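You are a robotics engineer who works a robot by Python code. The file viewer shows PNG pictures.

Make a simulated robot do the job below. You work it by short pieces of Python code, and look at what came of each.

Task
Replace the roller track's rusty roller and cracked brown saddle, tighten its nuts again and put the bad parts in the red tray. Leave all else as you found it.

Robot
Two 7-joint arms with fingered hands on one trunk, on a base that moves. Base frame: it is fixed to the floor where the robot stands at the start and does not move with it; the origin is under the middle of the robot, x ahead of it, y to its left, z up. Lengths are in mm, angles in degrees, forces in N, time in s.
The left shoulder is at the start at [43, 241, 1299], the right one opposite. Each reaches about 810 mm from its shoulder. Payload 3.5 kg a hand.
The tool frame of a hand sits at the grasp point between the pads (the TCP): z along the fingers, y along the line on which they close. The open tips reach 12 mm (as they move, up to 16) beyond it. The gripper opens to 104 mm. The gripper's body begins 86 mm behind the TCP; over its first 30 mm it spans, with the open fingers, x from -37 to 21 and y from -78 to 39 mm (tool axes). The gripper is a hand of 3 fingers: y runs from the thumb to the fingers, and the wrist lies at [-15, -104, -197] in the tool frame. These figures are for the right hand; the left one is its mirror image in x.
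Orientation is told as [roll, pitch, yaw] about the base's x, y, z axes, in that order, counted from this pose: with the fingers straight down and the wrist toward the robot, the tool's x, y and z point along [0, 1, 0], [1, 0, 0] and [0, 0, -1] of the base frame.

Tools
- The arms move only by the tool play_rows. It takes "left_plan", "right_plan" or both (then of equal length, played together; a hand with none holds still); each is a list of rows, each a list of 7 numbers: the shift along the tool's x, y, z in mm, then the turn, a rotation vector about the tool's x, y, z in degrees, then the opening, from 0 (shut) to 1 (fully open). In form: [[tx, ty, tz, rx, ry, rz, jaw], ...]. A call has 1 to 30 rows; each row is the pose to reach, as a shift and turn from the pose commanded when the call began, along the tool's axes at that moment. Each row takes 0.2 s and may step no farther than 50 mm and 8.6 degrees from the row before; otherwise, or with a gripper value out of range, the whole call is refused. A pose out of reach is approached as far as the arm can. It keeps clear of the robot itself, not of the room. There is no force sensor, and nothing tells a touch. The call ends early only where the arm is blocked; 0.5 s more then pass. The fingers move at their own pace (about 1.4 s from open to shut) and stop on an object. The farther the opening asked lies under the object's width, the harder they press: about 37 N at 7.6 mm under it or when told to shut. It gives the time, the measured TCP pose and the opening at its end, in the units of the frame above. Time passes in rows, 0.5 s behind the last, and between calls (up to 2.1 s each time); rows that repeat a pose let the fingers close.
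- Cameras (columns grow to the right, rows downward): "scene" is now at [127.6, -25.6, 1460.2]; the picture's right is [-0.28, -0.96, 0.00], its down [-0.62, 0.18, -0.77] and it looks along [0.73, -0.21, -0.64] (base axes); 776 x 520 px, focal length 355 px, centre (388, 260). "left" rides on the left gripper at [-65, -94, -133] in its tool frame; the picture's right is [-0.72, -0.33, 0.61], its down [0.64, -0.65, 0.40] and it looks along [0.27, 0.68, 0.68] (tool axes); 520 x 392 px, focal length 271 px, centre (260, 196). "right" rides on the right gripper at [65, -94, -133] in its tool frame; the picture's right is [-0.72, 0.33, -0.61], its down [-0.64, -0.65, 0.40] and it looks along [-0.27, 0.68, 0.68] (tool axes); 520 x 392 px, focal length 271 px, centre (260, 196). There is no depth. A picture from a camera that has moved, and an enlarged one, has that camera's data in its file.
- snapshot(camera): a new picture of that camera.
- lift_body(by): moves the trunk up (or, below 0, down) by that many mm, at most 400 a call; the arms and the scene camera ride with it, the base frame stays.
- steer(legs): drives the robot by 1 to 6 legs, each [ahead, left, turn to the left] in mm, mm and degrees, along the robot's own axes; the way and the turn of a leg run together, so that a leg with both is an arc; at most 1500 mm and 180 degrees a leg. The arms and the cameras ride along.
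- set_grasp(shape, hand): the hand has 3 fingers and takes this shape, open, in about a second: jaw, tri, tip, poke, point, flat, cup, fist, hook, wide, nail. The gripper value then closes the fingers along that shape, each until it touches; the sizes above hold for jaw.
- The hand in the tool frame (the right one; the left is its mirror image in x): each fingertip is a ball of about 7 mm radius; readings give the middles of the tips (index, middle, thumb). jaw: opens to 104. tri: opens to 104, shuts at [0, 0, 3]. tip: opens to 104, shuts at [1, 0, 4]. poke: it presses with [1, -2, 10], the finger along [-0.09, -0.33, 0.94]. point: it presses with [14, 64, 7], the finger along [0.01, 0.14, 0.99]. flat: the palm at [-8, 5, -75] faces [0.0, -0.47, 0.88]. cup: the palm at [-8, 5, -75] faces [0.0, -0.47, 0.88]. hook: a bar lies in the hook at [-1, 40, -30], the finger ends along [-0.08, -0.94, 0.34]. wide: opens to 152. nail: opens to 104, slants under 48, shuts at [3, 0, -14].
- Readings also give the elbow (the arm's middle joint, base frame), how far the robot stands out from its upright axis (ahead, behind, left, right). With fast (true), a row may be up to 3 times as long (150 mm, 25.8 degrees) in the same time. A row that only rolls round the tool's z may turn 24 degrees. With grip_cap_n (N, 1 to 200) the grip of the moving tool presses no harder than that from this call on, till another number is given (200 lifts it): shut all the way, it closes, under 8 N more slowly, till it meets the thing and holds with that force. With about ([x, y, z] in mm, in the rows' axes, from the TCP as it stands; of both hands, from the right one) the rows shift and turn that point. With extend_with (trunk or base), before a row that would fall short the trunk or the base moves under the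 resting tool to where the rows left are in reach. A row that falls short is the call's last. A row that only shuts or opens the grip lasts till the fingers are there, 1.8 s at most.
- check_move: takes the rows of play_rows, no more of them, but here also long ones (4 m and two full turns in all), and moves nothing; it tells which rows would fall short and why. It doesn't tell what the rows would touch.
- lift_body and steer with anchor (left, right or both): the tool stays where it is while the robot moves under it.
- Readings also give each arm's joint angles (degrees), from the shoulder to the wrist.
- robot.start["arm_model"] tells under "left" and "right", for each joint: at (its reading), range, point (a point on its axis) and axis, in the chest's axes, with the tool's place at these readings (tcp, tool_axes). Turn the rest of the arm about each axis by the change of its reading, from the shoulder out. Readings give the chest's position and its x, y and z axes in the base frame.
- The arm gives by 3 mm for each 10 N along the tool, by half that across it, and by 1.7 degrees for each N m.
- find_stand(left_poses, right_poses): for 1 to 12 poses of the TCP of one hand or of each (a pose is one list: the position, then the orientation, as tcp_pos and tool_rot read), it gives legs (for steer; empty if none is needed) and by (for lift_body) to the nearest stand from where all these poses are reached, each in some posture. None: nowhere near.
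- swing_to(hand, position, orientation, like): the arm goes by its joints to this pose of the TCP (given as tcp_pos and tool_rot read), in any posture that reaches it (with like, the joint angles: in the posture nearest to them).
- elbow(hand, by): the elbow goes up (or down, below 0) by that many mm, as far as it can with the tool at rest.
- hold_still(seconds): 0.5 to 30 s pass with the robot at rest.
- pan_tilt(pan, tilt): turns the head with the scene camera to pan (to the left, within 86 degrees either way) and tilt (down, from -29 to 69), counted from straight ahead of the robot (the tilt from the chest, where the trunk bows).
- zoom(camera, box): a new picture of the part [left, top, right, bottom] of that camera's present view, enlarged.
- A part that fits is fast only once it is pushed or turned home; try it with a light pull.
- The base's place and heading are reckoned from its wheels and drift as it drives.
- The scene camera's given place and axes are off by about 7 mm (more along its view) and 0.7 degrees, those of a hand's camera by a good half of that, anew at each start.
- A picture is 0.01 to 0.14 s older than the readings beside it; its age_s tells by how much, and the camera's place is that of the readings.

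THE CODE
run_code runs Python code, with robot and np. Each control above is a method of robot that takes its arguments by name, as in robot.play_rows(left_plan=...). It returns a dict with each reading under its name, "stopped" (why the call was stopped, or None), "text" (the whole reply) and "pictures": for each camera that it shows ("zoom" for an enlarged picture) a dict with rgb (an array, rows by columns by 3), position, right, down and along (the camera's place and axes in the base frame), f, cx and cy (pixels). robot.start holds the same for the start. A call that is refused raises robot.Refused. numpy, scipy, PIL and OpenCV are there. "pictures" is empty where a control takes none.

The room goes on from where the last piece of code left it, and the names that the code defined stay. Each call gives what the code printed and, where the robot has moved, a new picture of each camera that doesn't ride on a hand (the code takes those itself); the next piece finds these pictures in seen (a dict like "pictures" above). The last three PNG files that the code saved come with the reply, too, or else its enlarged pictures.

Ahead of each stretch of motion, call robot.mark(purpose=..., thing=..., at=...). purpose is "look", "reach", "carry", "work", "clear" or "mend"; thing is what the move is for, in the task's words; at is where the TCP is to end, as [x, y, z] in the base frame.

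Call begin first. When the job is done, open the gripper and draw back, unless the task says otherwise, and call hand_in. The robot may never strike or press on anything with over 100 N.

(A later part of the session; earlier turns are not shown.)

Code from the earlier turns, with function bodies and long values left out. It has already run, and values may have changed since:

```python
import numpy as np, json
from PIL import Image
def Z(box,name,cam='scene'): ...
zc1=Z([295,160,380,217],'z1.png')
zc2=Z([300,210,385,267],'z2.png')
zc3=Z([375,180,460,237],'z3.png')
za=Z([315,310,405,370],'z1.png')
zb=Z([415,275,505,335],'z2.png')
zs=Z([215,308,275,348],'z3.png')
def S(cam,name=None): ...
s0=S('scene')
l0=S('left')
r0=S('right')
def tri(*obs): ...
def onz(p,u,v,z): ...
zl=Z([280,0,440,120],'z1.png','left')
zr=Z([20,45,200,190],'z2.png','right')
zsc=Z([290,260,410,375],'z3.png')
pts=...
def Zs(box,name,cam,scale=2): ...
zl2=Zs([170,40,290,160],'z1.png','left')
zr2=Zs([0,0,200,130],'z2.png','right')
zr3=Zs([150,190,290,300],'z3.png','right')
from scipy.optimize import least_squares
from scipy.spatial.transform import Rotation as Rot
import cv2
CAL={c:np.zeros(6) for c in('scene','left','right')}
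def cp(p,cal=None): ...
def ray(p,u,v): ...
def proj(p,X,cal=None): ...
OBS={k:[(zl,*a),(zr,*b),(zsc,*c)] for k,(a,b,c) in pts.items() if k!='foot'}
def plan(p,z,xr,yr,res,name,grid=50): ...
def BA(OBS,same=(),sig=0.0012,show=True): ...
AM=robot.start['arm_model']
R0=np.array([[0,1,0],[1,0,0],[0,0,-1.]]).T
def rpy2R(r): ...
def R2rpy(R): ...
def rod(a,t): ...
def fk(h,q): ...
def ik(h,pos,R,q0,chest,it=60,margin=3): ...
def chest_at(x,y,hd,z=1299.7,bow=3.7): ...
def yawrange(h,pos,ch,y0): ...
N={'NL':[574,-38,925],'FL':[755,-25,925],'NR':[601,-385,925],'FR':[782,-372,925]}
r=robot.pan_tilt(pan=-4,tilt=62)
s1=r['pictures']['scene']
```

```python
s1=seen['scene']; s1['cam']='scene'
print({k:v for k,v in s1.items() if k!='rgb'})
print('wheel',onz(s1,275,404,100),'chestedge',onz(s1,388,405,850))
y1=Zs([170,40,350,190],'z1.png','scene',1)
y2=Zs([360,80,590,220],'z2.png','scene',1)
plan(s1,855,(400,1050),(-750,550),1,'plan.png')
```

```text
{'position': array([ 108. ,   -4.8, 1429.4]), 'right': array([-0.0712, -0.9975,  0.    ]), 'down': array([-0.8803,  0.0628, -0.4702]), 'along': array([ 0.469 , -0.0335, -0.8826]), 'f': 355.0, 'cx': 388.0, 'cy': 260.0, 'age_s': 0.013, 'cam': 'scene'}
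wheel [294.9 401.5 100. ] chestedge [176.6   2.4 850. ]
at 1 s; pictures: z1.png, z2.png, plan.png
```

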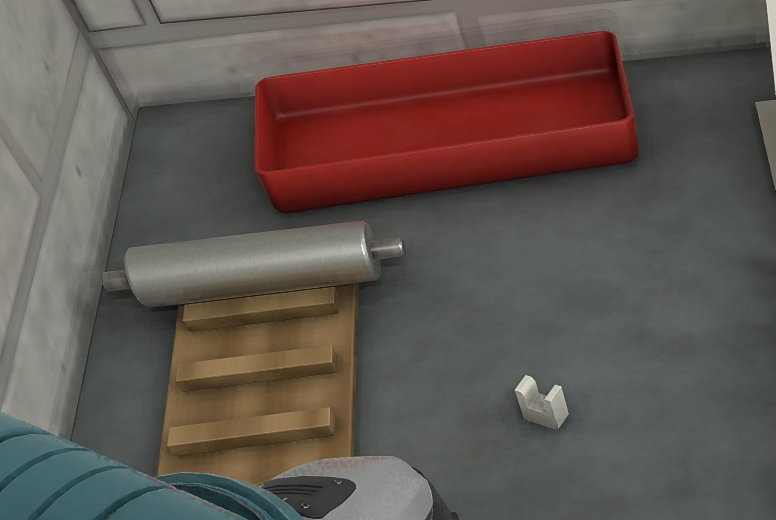

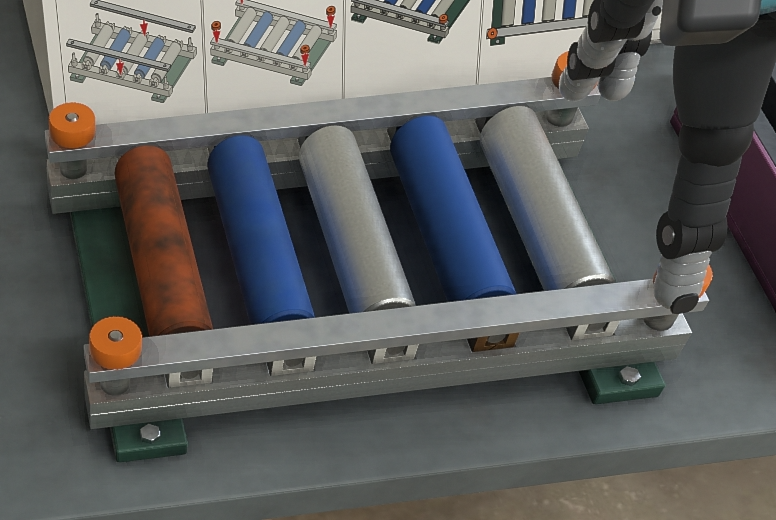

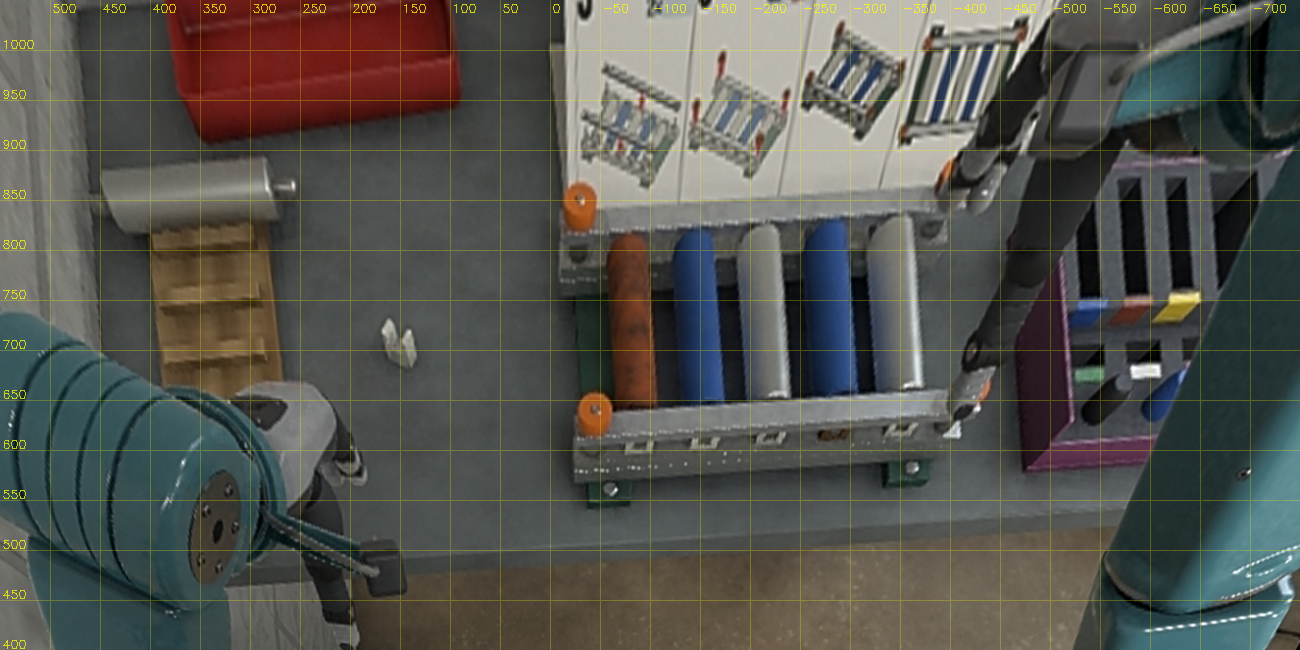

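```python
y3=Zs([220,370,340,440],'z1.png','scene',1)
OBS['NL'].append((y2,116,336));OBS['FL'].append((y2,72,117));OBS['bolt'].append((y2,150,432));OBS['boltR'].append((y2,630,374))
OBS['sad1'].append((y1,558,430));OBS['railbot'].append((y2,91,429))
BA(OBS,[('NL','FL'),('bolt','boltR'),('pk4L','pk5R'),('barNL','barFL'),('sad1','sad2')])
print('tray top',[onz(y1,u,v,890) for u,v in((258,80),(612,32),(634,118),(258,174))],'bot',onz(y1,280,212,855),onz(y1,637,160,855))
print('roller ends',onz(y1,403,247,882),onz(y1,103,281,882))
print('back edge',onz(y1,138,107,855),onz(y1,765,48,855))
for st in[(230,-100),(250,-100),(250,-60)]:
    ch=chest_at(*st,4)
    print(st,{k:yawrange('left' if k[1]=='L' else 'right',v,ch,-30 if k[1]=='L' else 30) for k,v in N.items()})
    for nm,p,y in[('tray',[945,225,885],4),('newroller',[828,350,882],4),('sad',[697,147,872],-30),('sad',[697,147,872],60),('pk4',[596,-266,900],-86),('pk4',[596,-266,900],4),('r1',[670,-75,900],-86)]:
        print('  ',nm,y,[round(ik('left',p,rod([0,0,1],np.radians(y))@rpy2R([0,t,0]),np.array(AM['left']['at']),ch)[1]) for t in(0,-10,-20,-30)])
```

```text
{'scene': array([  0.77,  -0.54,   0.2 ,  -5.22,  -4.32, -10.7 ]), 'left': array([-0.27,  0.11, -0.05,  0.13, -0.07,  1.24]), 'right': array([ 0.06,  0.11, -0.24,  0.7 ,  3.03, -1.18])}
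NL [579.  -39.3 927.4] [0.2, 0.1, 0.1, 0.4]
FL [765.9 -25.9 927.2] [0.2, 0.4, 0.1, 0.1]
bolt [557.5 -58.7 865.4] [0.3, 0.2, 0.3, 0.1]
railbot [566.  -23.6 861.4] [0.0, 0.5, 0.3, 0.1]
sad1 [689.8 142.7 849.9] [0.6, 0.4, 0.6, 0.1]
sad2 [702.8 136.5 850.2] [0.1, 0.0, 0.1]
sad3 [702.3 136.4 874.5] [0.4, 0.4, 0.1]
boltR [ 578.7 -358.3  866.1] [0.2, 0.3, 0.2]
pk4L [ 589.5 -257.2  882.2] [0.0, 0.0]
pk5R [ 596.  -347.5  882.8] [0.1, 0.1]
cardnut [ 889.4 -200.9  977.3] [0.7, 0.7]
barNL [567.1 -23.8 902.2] [0.3, 0.4, 0.6]
barFL [755.1 -10.  902.7] [0.9, 0.5, 0.3]
tray top [array([1017.9,  368.5,  890. ]), array([1055.7,  107.3,  890. ]), array([948.9,  89.8, 890. ]), array([908.2, 351.7, 890. ])] bot [914.3 351.3 855. ] [951.7  92.8 855. ]
roller ends [833.7 246.3 882. ] [816.3 443.3 882. ]
back edge [1048.8  480.   855. ] [1083.5   -8.5  855. ]
(230, -100) {'NL': [-250, 60], 'FL': [-110, 80], 'NR': [-100, 230], 'FR': [-130, 100]}
   tray 4 [40, 23, 11, 5]
   newroller 4 [0, 0, 0, 0]
   sad -30 [0, 0, 0, 0]
   sad 60 [0, 0, 0, 0]
   pk4 -86 [0, 0, 0, 0]
   pk4 4 [5, 4, 5, 6]
   r1 -86 [0, 0, 0, 0]
(250, -100) {'NL': [-260, 60], 'FL': [-120, 90], 'NR': [-100, 240], 'FR': [-140, 120]}
   tray 4 [25, 7, 0, 0]
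   newroller 4 [0, 0, 0, 0]
   sad -30 [0, 0, 0, 0]
   sad 60 [0, 0, 0, 0]
   pk4 -86 [0, 0, 0, 0]
   pk4 4 [3, 3, 3, 4]
   r1 -86 [0, 0, 0, 0]
(250, -60) {'NL': [-260, 50], 'FL': [-110, 70], 'NR': [-110, 230], 'FR': [-140, 110]}
   tray 4 [21, 3, 0, 0]
   newroller 4 [0, 0, 0, 0]
   sad -30 [0, 0, 0, 0]
   sad 60 [0, 0, 0, 0]
   pk4 -86 [0, 0, 0, 0]
   pk4 4 [30, 30, 30, 31]
   r1 -86 [0, 0, 0, 0]
at 1 s; pictures: z1.png
```

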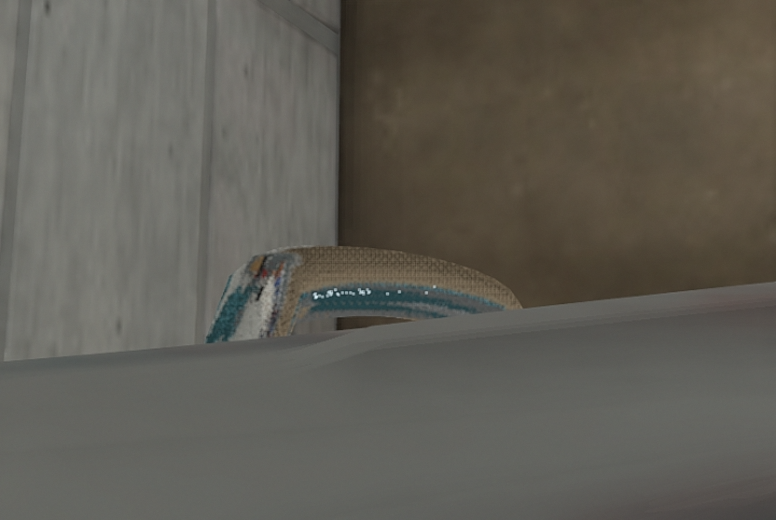

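```python
robot.mark(purpose='reach',thing='roller track',at=[628,52,1027])
r=robot.steer(legs=[[245,-100,0]])
print(r['text']); ST=r
```

```text
clock: 3.6
left_tcp_pos: [626.8, 45.9, 1027.8]
left_tool_rot: [-0.1, 0.1, 0.1]
left_width: 103.9
left_shape: jaw
left_fingertips: [[-6.8, 57.4, 3.5], [10.9, 59.3, 3.6], [-0.3, -58.6, 2.2]]
left_joint angles: [17.5, 11.0, -25.9, 138.7, -0.9, -113.2, 27.6]
left_elbow: [382.4, 184.2, 1017.6]
right_tcp_pos: [720.1, -333.7, 1112.3]
right_tool_rot: [0.0, 0.1, 0.2]
right_width: 104.0
right_shape: jaw
right_fingertips: [[6.4, 58.2, 3.0], [-10.6, 59.3, 4.0], [0.2, -59.3, 1.8]]
right_joint angles: [39.8, 22.1, -12.9, 122.9, 23.6, -114.8, 24.6]
right_elbow: [475.3, -447.2, 1087.2]
trunk travel left (down, up): [-394.0, 360.0]
robot x, y, heading: [244.4, -98.3, 0.0]
stands out: [551.0, 240.0, 352.0, 414.0]
chest position: [267.1, -101.5, 1300.8]
chest axes: [[0.9979, 0.0006, -0.0642], [-0.0006, 1.0, 0.0], [0.0642, 0.0, 0.9979]]
head pan, tilt: [-4.1, 62.0]
at 4 s; pictures: scene
```

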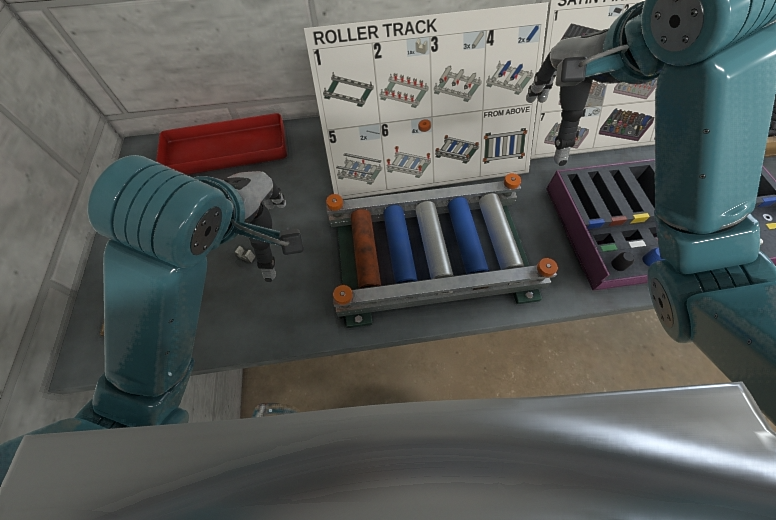

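```python
s2=seen['scene']; s2['cam']='scene'
a1=Zs([315,260,425,335],'z1.png','scene',1)
a2=Zs([465,240,575,315],'z2.png','scene',1)
a3=Zs([310,160,550,260],'z3.png','scene',1)
```

```text
at 4 s; pictures: z1.png, z2.png, z3.png
```

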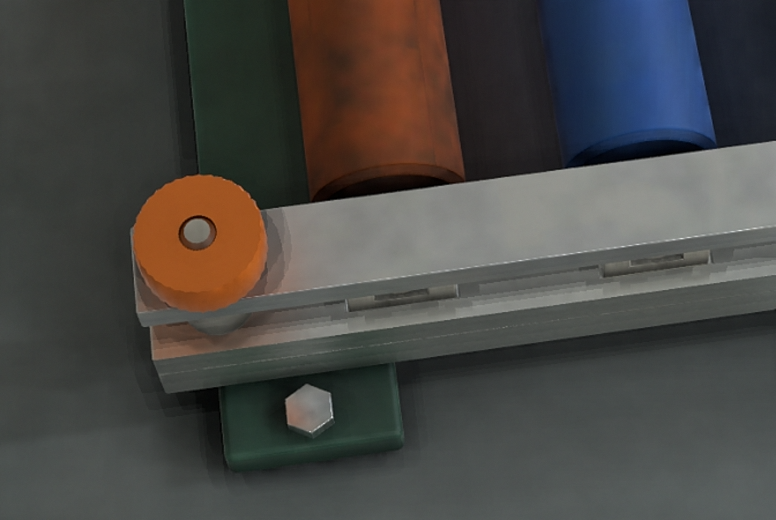

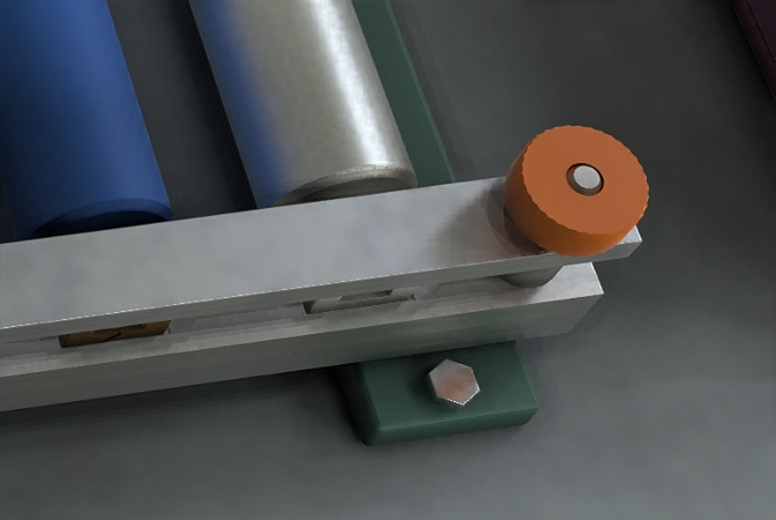

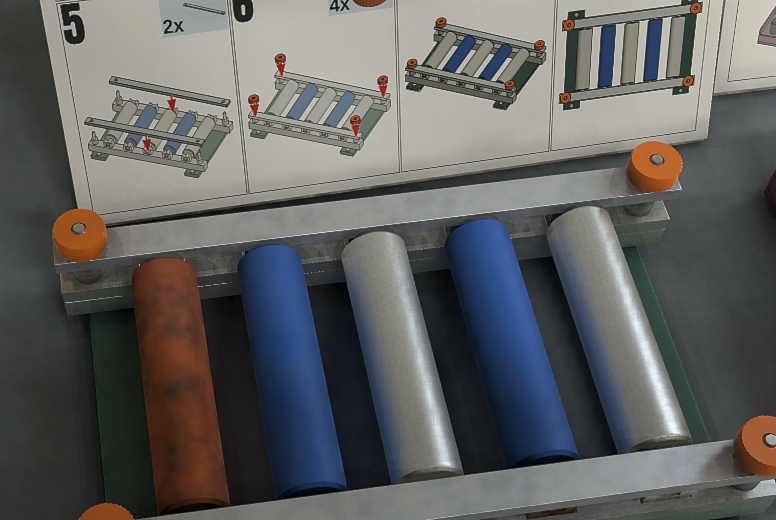

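```python
def Sh(cam,name):
    p=S(cam);p['cam']=cam
    im=Image.fromarray(p['rgb']).resize((1040,784),Image.BICUBIC);im.save(name)
    q=dict(p);q['rgb']=np.array(im);q['f']*=2;q['cx']*=2;q['cy']*=2
    return q
l1=Sh('left','l.png');r1=Sh('right','r.png')
```

```text
at 4 s; pictures: l.png, r.png
```

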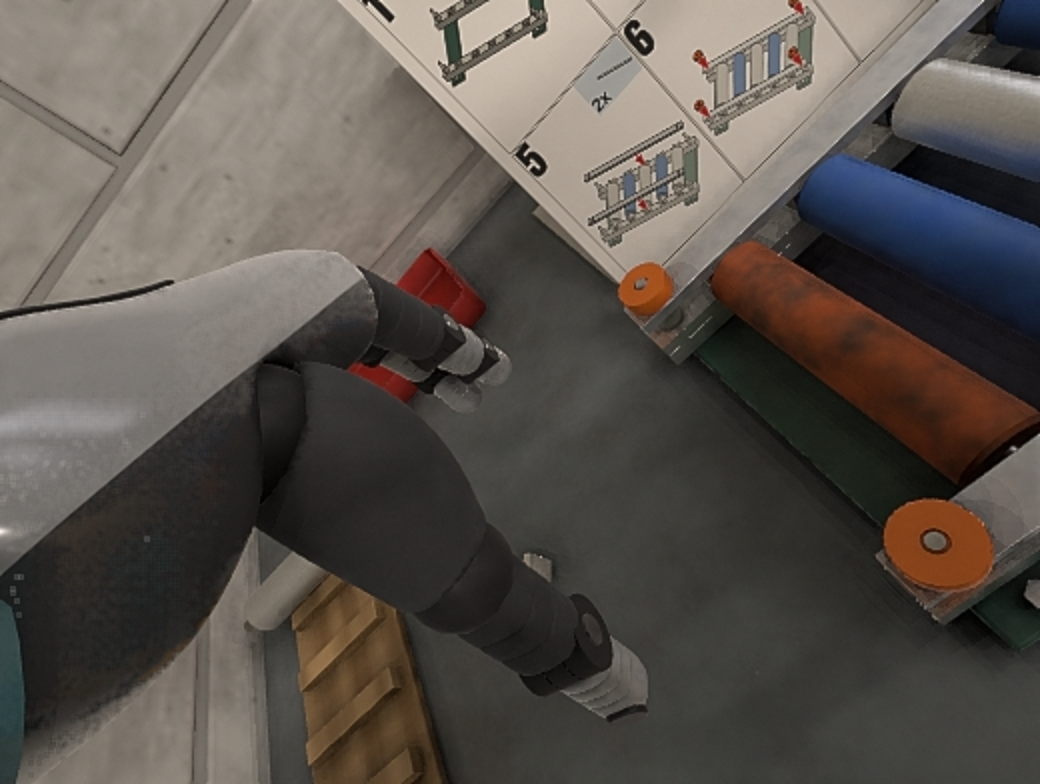

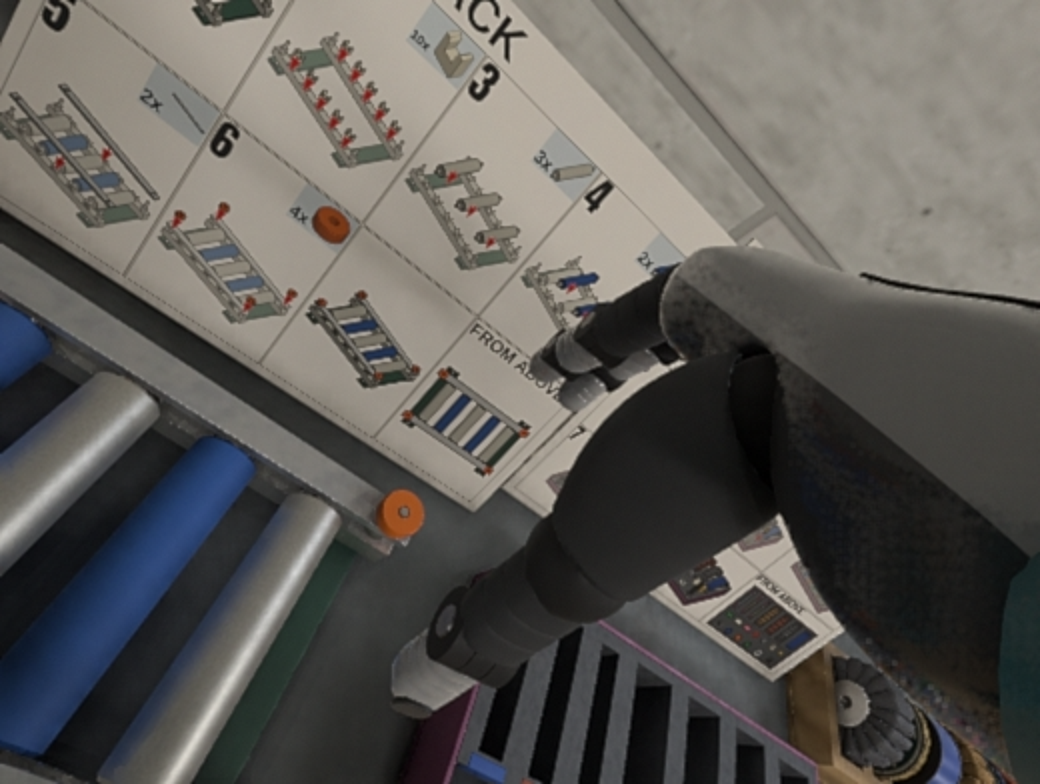

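```python
b1=Zs([420,235,520,335],'z1.png','left',2)
b2=Zs([290,115,390,190],'z2.png','left',2)
b3=Zs([160,215,260,290],'z3.png','right',2)
```

```text
at 4 s; pictures: z1.png, z2.png, z3.png
```

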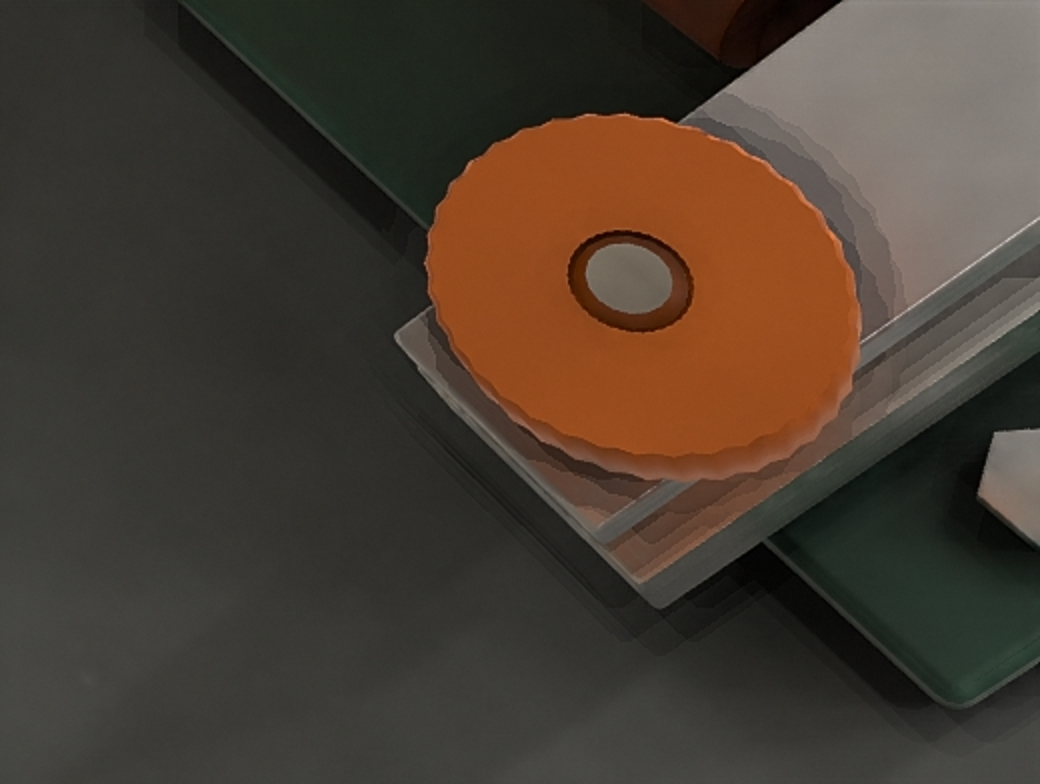

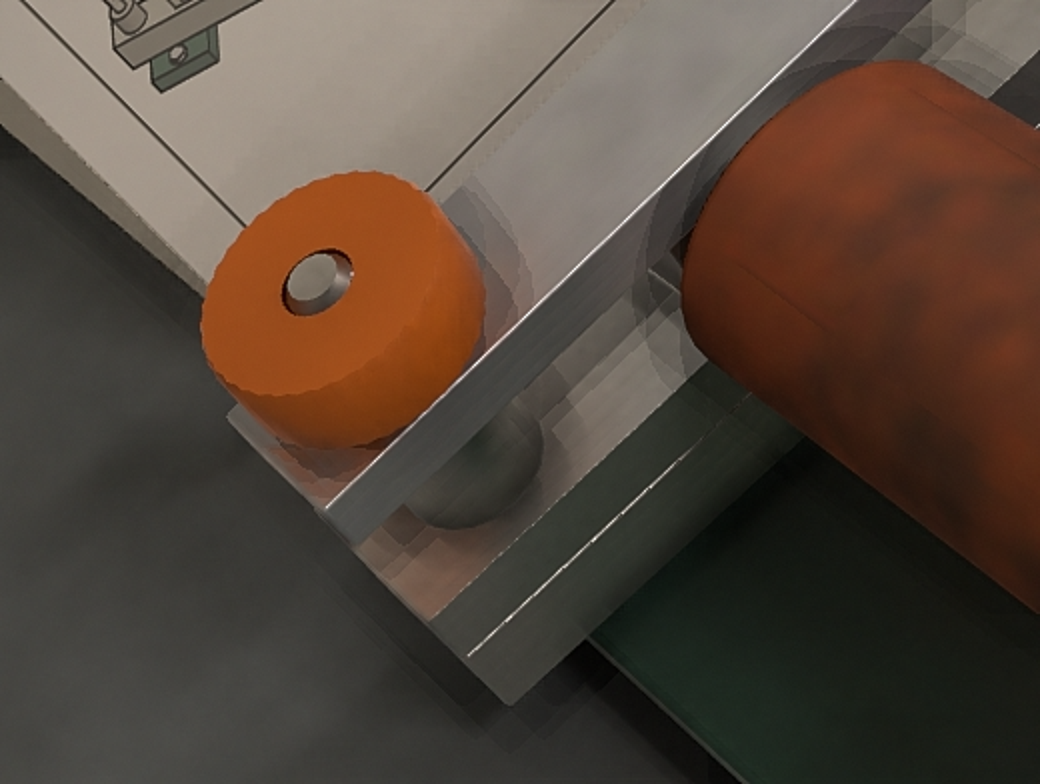

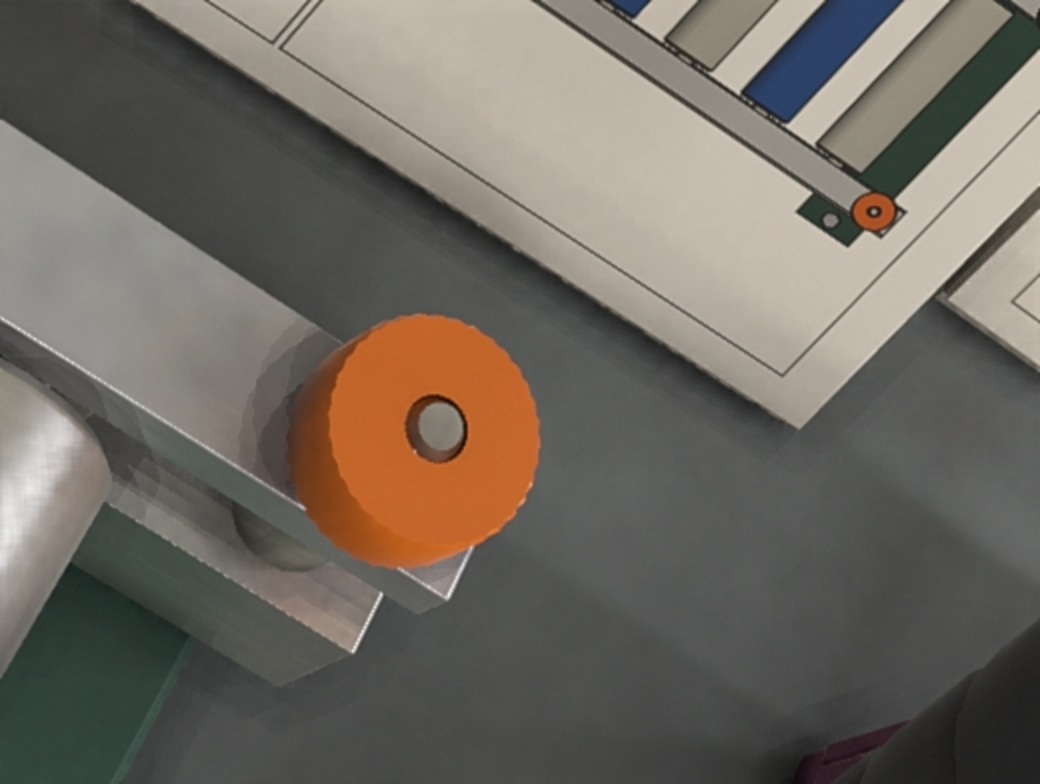

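```python
for k in OBS:
    for o in OBS[k]: o[0]['old']=True
for p in (s0,s1,y1,y2,zs,za,zb,l0,r0): p['old']=True
EP=np.zeros(3); VW={}
def vkey(p): return (p['cam'],)+tuple(np.round(p['position'],1))
def cp(p,cal=None):
    cal,ep,vw=cal or (CAL,EP,VW)
    c=cal[p['cam']]+vw.get(vkey(p),0)
    if '_R' not in p:
        R=np.array([p['right'],p['down'],p['along']],float).T
        U,_,Vt=np.linalg.svd(R);p['_R']=U@Vt
    R=p['_R']
    o=np.array(p['position'],float)+R@c[3:]
    t=np.radians(c[:3]);n=np.linalg.norm(t)
    if n>0: R=R@rod(t/n,n)
    if p.get('old'):
        Rz=rod([0,0,1],np.radians(ep[2]));o=Rz@o+[ep[0],ep[1],0];R=Rz@R
    return o,R
OBS['NL']+=[(a1,197,230),(b1,629,278)]
OBS['FL']+=[(a3,78,228),(b2,312,278)]
OBS['NR']=[(a2,587,177),(a3,771,439.5)]
OBS['FR']=[(a3,657,159),(b3,440,425)]
OBS['bolt']+=[(a1,310,408)];OBS['boltR']+=[(a2,454,381)]
OBS['railbot']+=[(a1,165,393),(b1,661,609)]
OBS['barNL']+=[(a1,143,327),(b1,606,545)]
OBS['barFL']+=[(a3,57,274),(b2,356,545)]
OBS['railFLbot']=[(a3,69,316),(b2,512,706),(zsc,228,173),(zl,106,203),(y2,53,213)]
OBS['railFRbot']=[(a3,662,241),(b3,280,686),(y2,583,154)]
OBS['railFRtop']=[(a3,669,219),(b3,354,652)]
OBS['barFRtop']=[(a3,682,184),(b3,447,598)]
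OBS['cardBR']=[(a3,707,140),(b3,799,429)]
OBS['cardnut']+=[(r1,335,220)]
OBS['cardn2']=[(a3,688,81),(b3,874,212)]
OBS['pk4L']+=[(a2,61,348)];OBS['pk5R']+=[(a2,416,300)]
TK=np.array([683,-206,4.2,93.5,174,927.])
def trk(u,v,z,T=None):
    T=TK if T is None else T
    c,s=np.cos(np.radians(T[2])),np.sin(np.radians(T[2]))
    return np.array([T[0]+c*u-s*v,T[1]+s*u+c*v,z])
def untrk(X):
    c,s=np.cos(np.radians(TK[2])),np.sin(np.radians(TK[2]));d=np.array(X[:2])-TK[:2]
    return np.array([c*d[0]+s*d[1],-s*d[0]+c*d[1],X[2]]).round(1)
SG={'NL':(-1,1),'FL':(1,1),'NR':(-1,-1),'FR':(1,-1)}
def stud(k,z=None,T=None):
    T=TK if T is None else T
    return trk(SG[k][0]*T[3],SG[k][1]*T[4],T[5] if z is None else z,T)
SAME=[('bolt','boltR'),('pk4L','pk5R'),('pk4L','railFRtop'),('barNL','barFL'),('sad1','sad2'),('railbot','railFLbot'),('railbot','railFRbot')]
def BA(show=True,sig=0.0008):
    global EP,TK,PT
    names=[n for n in OBS if n not in SG];cams=list(CAL)
    views=sorted({vkey(o[0]) for n in OBS for o in OBS[n]})
    nv=len(views)
    x0=np.concatenate([CAL[c] for c in cams]+[EP,TK]+[VW.get(v,np.zeros(6)) for v in views]+[tri(*OBS[n])[0] for n in names])
    pri={'scene':[.5]*3+[4,4,8],'left':[.3]*3+[2.5,2.5,4],'right':[.3]*3+[2.5,2.5,4]}
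    def un(x):
        cal={c:x[6*i:6*i+6] for i,c in enumerate(cams)};vw=dict(zip(views,x[27:27+6*nv].reshape(-1,6)))
        P=dict(zip(names,x[27+6*nv:].reshape(-1,3)))
        for k in SG:P[k]=stud(k,None,x[21:27])
        return cal,x[18:21],x[21:27],vw,P
    def f(x):
        cal,ep,T,vw,P=un(x)
        r=[cal[c]/pri[c] for c in cams]+[ep/[5,5,.4]]+[vw[v]/([.06]*3+[.5]*3) for v in views]
        C={}
        for n in OBS:
            for p,u,v in OBS[n]:
                k=vkey(p)
                if k not in C:C[k]=cp(p,(cal,ep,vw))
                o,R=C[k];d=(P[n]-o)@R
                r.append([(d[0]/d[2]-(u-p['cx'])/p['f'])/sig,(d[1]/d[2]-(v-p['cy'])/p['f'])/sig])
        for a,b in SAME: r.append([(P[a][2]-P[b][2])/.3])
        return np.concatenate(r)
    s=least_squares(f,x0,loss='soft_l1',max_nfev=40)
    cal,EP,TK,vw,PT=un(s.x);CAL.update(cal);VW.update(vw)
    sd=np.sqrt(np.diag(np.linalg.pinv(s.jac.T@s.jac)))
    print({c:CAL[c].round(2) for c in CAL},'EP',EP.round(2),'TK',TK.round(2),'+-',sd[21:27].round(2))
    if show:
        for n in OBS: print(n,PT[n].round(1),untrk(PT[n]),[round(float(np.linalg.norm(proj(p,PT[n])-[u,v])/p['f']*1000),1) for p,u,v in OBS[n]])
BA()
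```

```text
{'scene': array([  0.59,  -0.73,   0.26,  -3.68,  -5.15, -10.4 ]), 'left': array([-0.26,  0.08,  0.  ,  0.35,  1.23,  1.07]), 'right': array([-0.01, -0.23, -0.18,  0.85,  2.44, -1.22])} EP [ 0.93 -0.24  0.02] TK [ 683.73 -198.91    4.16   93.25  168.03  927.15] +- [3.07 2.2  0.18 0.81 1.41 3.97]
NL [578.5 -38.1 927.1] [-93.2 168.  927.1] [0.1, 0.7, 0.3, 0.8, 0.8, 0.3]
FL [764.6 -24.6 927.1] [ 93.2 168.  927.1] [0.3, 0.1, 0.3, 0.6, 0.4, 0.6]
bolt [556.6 -57.3 865.4] [-116.6  150.5  865.4] [0.3, 0.7, 0.8, 0.3, 1.1]
railbot [564.6 -22.4 862.2] [-106.   184.7  862.2] [0.8, 1.4, 0.5, 0.2, 0.7, 0.8]
sad1 [687.9 143.4 850.9] [ 29.  341.2 850.9] [1.1, 0.7, 1.4, 0.6]
sad2 [700.9 137.5 850.9] [ 41.5 334.3 850.9] [0.3, 0.1, 0.2]
sad3 [700.4 137.5 875.3] [ 41.1 334.3 875.3] [1.3, 0.7, 0.1]
boltR [ 578.  -356.3  865.4] [-116.9 -149.3  865.4] [0.6, 0.2, 0.7, 1.0]
pk4L [ 587.3 -254.9  883.8] [-100.3  -48.9  883.8] [0.2, 0.3, 0.2]
pk5R [ 593.8 -344.6  883.8] [-100.3 -138.8  883.8] [0.3, 0.2, 0.6]
cardnut [ 911.  -201.6  962.1] [226.5 -19.2 962.1] [2.7, 3.1, 0.4]
barNL [566.3 -22.4 902.4] [-104.3  184.6  902.4] [1.3, 1.5, 0.6, 0.1, 1.0]
barFL [752.6  -8.9 902.5] [ 82.5 184.6 902.5] [3.7, 1.0, 0.7, 1.0, 1.3]
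NR [ 602.9 -373.3  927.1] [ -93.2 -168.   927.1] [0.3, 0.4]
FR [ 788.9 -359.7  927.1] [  93.2 -168.   927.1] [0.8, 0.2]
railFLbot [750.   -8.9 862.1] [ 79.9 184.7 862.1] [0.7, 0.2, 0.3, 0.9, 0.6]
railFRbot [ 777.2 -378.2  862.3] [  80.2 -185.6  862.3] [1.9, 1.6, 3.0]
railFRtop [ 777.8 -377.8  883.8] [  80.8 -185.3  883.8] [0.5, 0.3]
barFRtop [ 775.4 -374.3  918.7] [  78.7 -181.6  918.7] [0.8, 0.4]
cardBR [ 871.3 -438.3  845.6] [ 169.7 -252.3  845.6] [0.0, 0.0]
cardn2 [ 887.5 -416.5  885.4] [ 187.4 -231.8  885.4] [0.1, 0.0]
at 4 s; pictures: none, as the robot has not moved
```

```python
from scipy.spatial.transform import Slerp
H=('left','right')
CMD={h:[np.array(ST[h+'_tcp_pos'],float),rpy2R(ST[h+'_tool_rot']),1.0] for h in H}
LOG=[]
def Ry(yaw,pitch=0,roll=0): return rod([0,0,1],np.radians(yaw))@rpy2R([roll,pitch,0])
def ang(Ra,Rb): return np.degrees(np.linalg.norm(Rot.from_matrix(Ra.T@Rb).as_rotvec()))
def dense(h,wps,blend=30,start=None):
    "waypoints (pos,R,jaw); None keeps the last value; corners are rounded"
    W=[list(start or CMD[h])]
    for w in wps: W.append([np.array(w[0],float) if w[0] is not None else W[-1][0], w[1] if w[1] is not None else W[-1][1], w[2] if w[2] is not None else W[-1][2]])
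    def lerp(a,b,t):
        rv=Rot.from_matrix(a[1].T@b[1]).as_rotvec()
        return [a[0]+(b[0]-a[0])*t,a[1]@Rot.from_rotvec(rv*t).as_matrix(),a[2]+(b[2]-a[2])*t]
    D=[W[0]]
    for i in range(1,len(W)):
        if i<len(W)-1 and blend>0:
            la=np.linalg.norm(W[i][0]-W[i-1][0]);lb=np.linalg.norm(W[i+1][0]-W[i][0])
            A=lerp(W[i],W[i-1],min(.45,blend/max(la,1e-6)));B=lerp(W[i],W[i+1],min(.45,blend/max(lb,1e-6)))
            s=D[-1];D+=[lerp(s,A,t) for t in np.linspace(0,1,31)[1:]]
            D+=[lerp(lerp(A,W[i],t),lerp(W[i],B,t),t) for t in np.linspace(0,1,13)[1:]]
        else:
            s=D[-1];D+=[lerp(s,W[i],t) for t in np.linspace(0,1,31)[1:]]
    return D,lerp
def sample(h,wps,n=None,v=42,w=8.2,blend=30,start=None):
    D,lerp=dense(h,wps,blend,start)
    c=np.concatenate([[0],np.cumsum([max(np.linalg.norm(b[0]-a[0])/v,ang(a[1],b[1])/w,abs(b[2]-a[2])/.15,1e-6) for a,b in zip(D,D[1:])])])
    need=1 if c[-1]<.3 else int(np.ceil(c[-1]+1.0))
    if n is None: return need
    st=np.ones(n)
    if n>2: st[0]=.55;st[-1]=.45
    s=np.cumsum(st)/st.sum()*c[-1];out=[]
    for x in s:
        i=min(np.searchsorted(c,x,'right')-1,len(D)-2);out.append(lerp(D[i],D[i+1],min(1,(x-c[i])/(c[i+1]-c[i]))))
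    return out
def torows(h,P):
    p0,Rc,_=CMD[h]
    return [[*map(float,Rc.T@(p-p0)),*map(float,np.degrees(Rot.from_matrix(Rc.T@R).as_rotvec())),float(np.clip(j,0,1))] for p,R,j in P]
def report(r,hs=H):
    for h in hs:
        p=np.array(r[h+'_tcp_pos']);R=rpy2R(r[h+'_tool_rot'])
        print(h,'pos',p,'rot',r[h+'_tool_rot'],'w',r[h+'_width'],'| err',(p-CMD[h][0]).round(1),np.degrees(Rot.from_matrix(R@CMD[h][1].T).as_rotvec()).round(1),'elb',r[h+'_elbow'],'q',r[h+'_joint angles'])
    print('t',r['clock'],'stopped',r['stopped'],'chest',r['chest position'])
def play(P,quiet=False,**kw):
    global ST
    n=len(next(iter(P.values())))
    for i in range(0,n,30):
        Q={h:P[h][i:i+30] for h in P}
        r=robot.play_rows(**{h+'_plan':torows(h,Q[h]) for h in Q},**kw);ST=r
        for h in Q: CMD[h]=list(Q[h][-1])
        LOG.append((r['clock'],{h:(list(CMD[h]),r[h+'_tcp_pos'],r[h+'_tool_rot'],r[h+'_width']) for h in H}))
        if r['stopped']:
            print('STOPPED',r['text']);report(r);raise RuntimeError('stopped')
    if not quiet: report(r,list(P))
    return r
def mk(left=None,right=None,**k):
    W={h:w for h,w in(('left',left),('right',right)) if w}
    n=max(sample(h,W[h],None,**k) for h in W)
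    return {h:sample(h,W[h],n,**k) for h in W}
def chk(P):
    n=len(next(iter(P.values())));idx=sorted(set(np.linspace(0,n-1,min(n,30)).round().astype(int)))
    print(n,'rows:',robot.check_move(**{h+'_plan':torows(h,[P[h][i] for i in idx]) for h in P})['text'])
def cat(*Ps): return {h:sum([P[h] for P in Ps],[]) for h in Ps[0]}
NC={'left':np.array([2.5,.2,0]),'right':np.array([-2.5,.2,0])}
def over(h,c,z,yaw,j):
    R=Ry(yaw);p=np.array([c[0],c[1],z])-R@NC[h];return [p,R,j]
P=mk(left=[over('left',stud('NL'),975,-115,.5)],right=[over('right',stud('NR'),975,-35,.5)])
chk(P)
P2={'left':P['left']+[over('left',stud('NL'),925,y,.5) for y in np.linspace(-115,35,10)],'right':P['right']+[over('right',stud('NR'),925,y,.5) for y in np.linspace(-35,115,10)]}
chk(P2)
print('edge',[untrk(onz(s2,u,v,850)) for u,v in((250,367),(430,343),(640,313))])
plan(s2,850,(400,1050),(-650,550),1,'plan.png')
```

```text
16 rows: every row is in reach
left fingertips at the last pose, as now bent (base frame): [[547.0, -86.0, 971.0], [562.0, -94.0, 970.0], [602.0, 17.0, 972.0]]
right fingertips at the last pose, as now bent (base frame): [[656.0, -399.0, 971.0], [647.0, -413.0, 970.0], [556.0, -336.0, 972.0]]
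26 rows: every row is in reach
left fingertips at the last pose, as now bent (base frame): [[631.0, -11.0, 921.0], [622.0, 3.0, 920.0], [532.0, -73.0, 922.0]]
right fingertips at the last pose, as now bent (base frame): [[571.0, -324.0, 921.0], [586.0, -316.0, 920.0], [626.0, -427.0, 922.0]]
edge [array([-166.8,  335.5,  850. ]), array([-170.3,   36.4,  850. ]), array([-171.3, -334.4,  850. ])]
at 4 s; pictures: scene, plan.png
```

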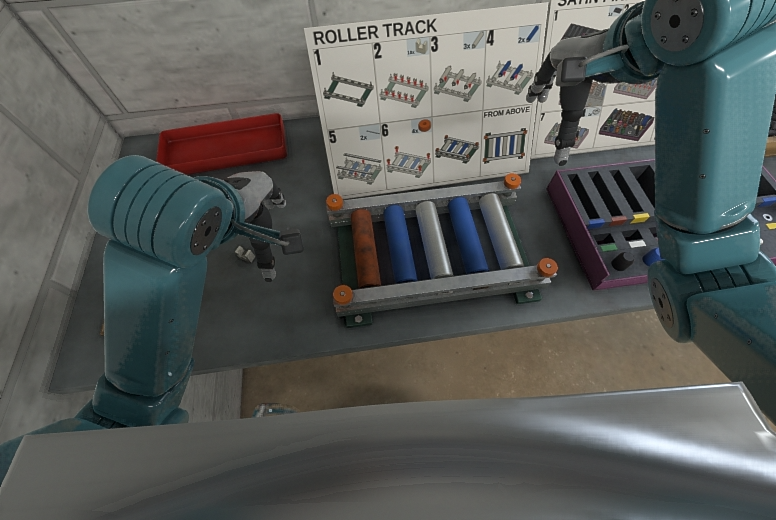

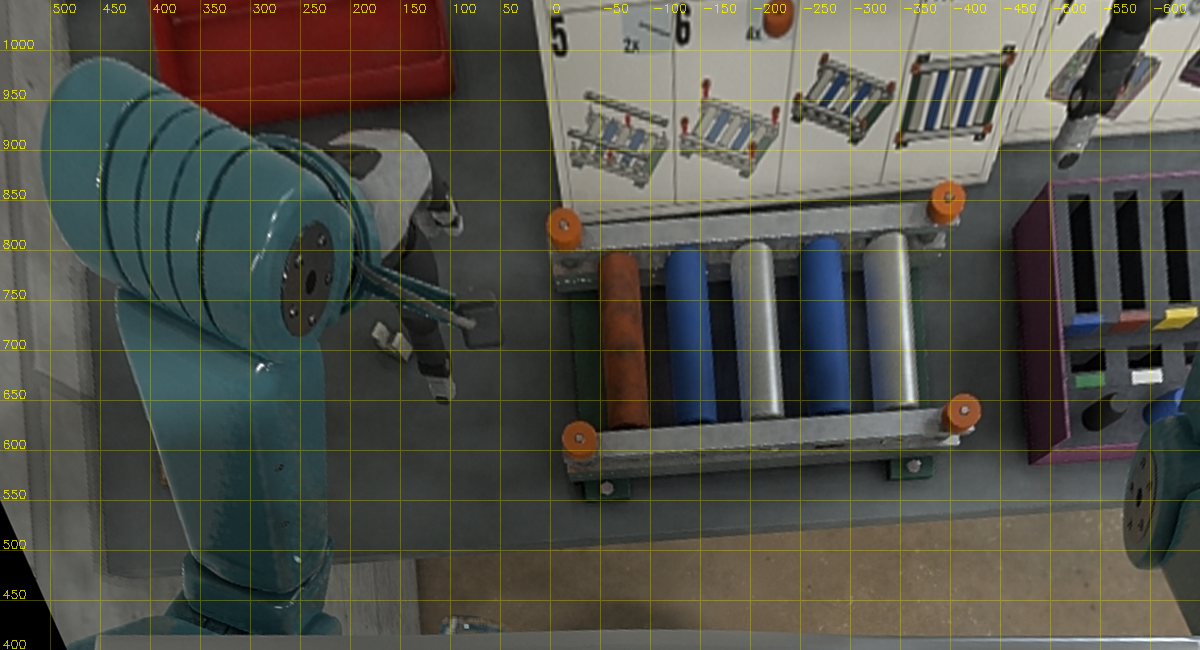

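```python
robot.mark(purpose='reach',thing='near nuts of the roller track',at=[float(x) for x in stud('NL',925)])
play(P)
l2=Sh('left','l.png');r2=Sh('right','r.png')
print(ST['left_fingertips'],ST['right_fingertips'])
```

```text
left pos [576.5 -37.1 974.4] rot [0.2, 0.0, -115.0] w 51.7 | err [ 0.1 -0.3 -0.6] [-0.1 -0.2  0. ] elb [449.5, 235.1, 1064.0] q [33.8, 21.3, -38.3, 110.1, 72.7, -98.9, -55.2]
right pos [ 605.2 -371.5  974.2] rot [0.3, 0.0, -34.9] w 50.4 | err [ 1.  -0.4 -0.8] [ 0.2 -0.2  0.1] elb [320.5, -476.7, 1028.6] q [5.1, 28.4, -19.8, 139.2, -5.1, -110.6, 58.9]
t 7.3 stopped None chest [267.7, -100.1, 1300.8]
[[-6.3, 32.8, 4.0], [11.2, 32.3, 4.0], [0.3, -32.3, 3.1]] [[6.5, 32.8, 4.1], [-10.7, 33.1, 4.3], [0.4, -32.5, 3.5]]
at 7 s; pictures: scene, l.png, r.png
```

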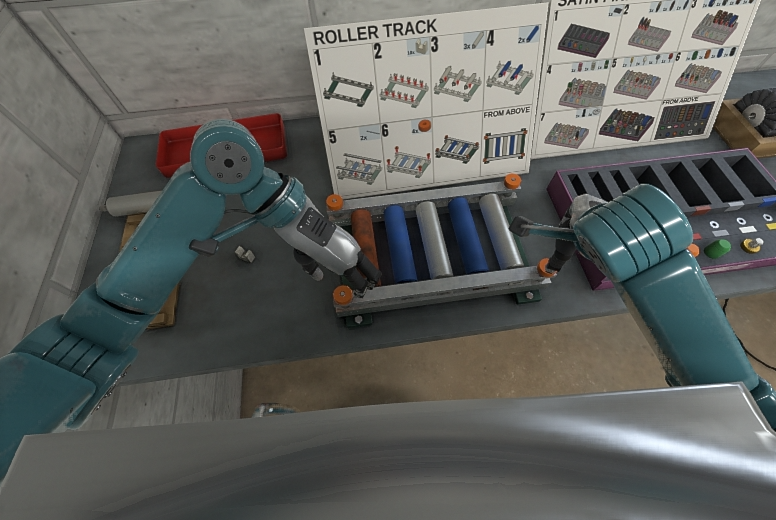

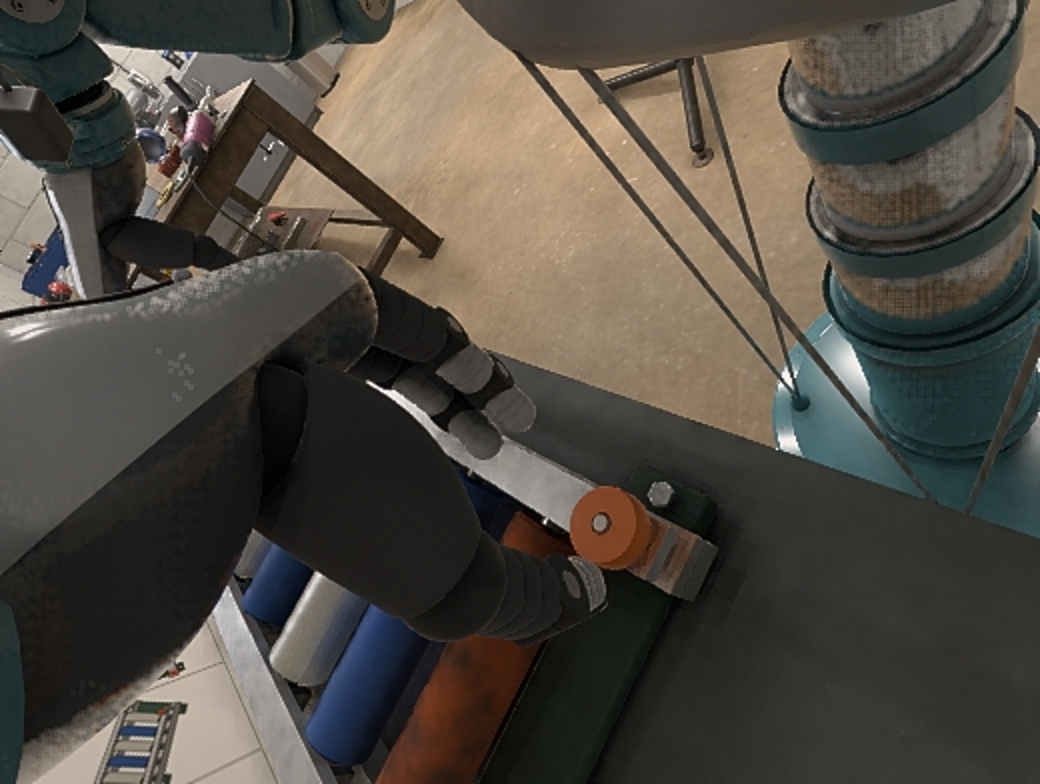

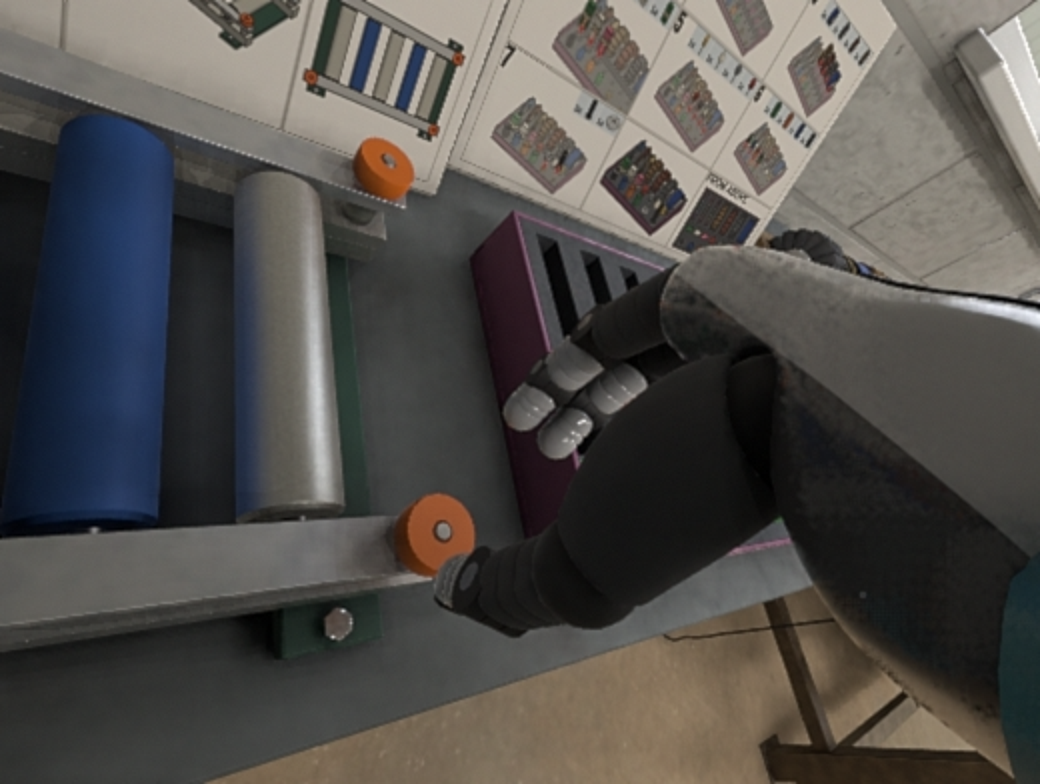

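```python
c1=Zs([270,225,370,305],'z1.png','left',2)
c2=Zs([130,235,260,335],'z2.png','right',2)
c3=Zs([140,50,250,140],'z3.png','right',2)
for c in (c1,c2,c3): print({k:proj(c,PT[k]).round() for k in('NL','NR','FR','bolt','boltR')})
```

```text
{'NL': array([330., 384.]), 'NR': array([-1158.,  -499.]), 'FR': array([-1741.,   506.]), 'bolt': array([626., 234.]), 'boltR': array([-749., -436.])}
{'NL': array([65654., -5490.]), 'NR': array([718., 244.]), 'FR': array([  508., -1218.]), 'bolt': array([-17548.,   3979.]), 'boltR': array([300., 615.])}
{'NL': array([72889., -4488.]), 'NR': array([ 740., 1882.]), 'FR': array([506., 258.]), 'bolt': array([-19555.,   6032.]), 'boltR': array([ 276., 2294.])}
at 7 s; pictures: z1.png, z2.png, z3.png
```

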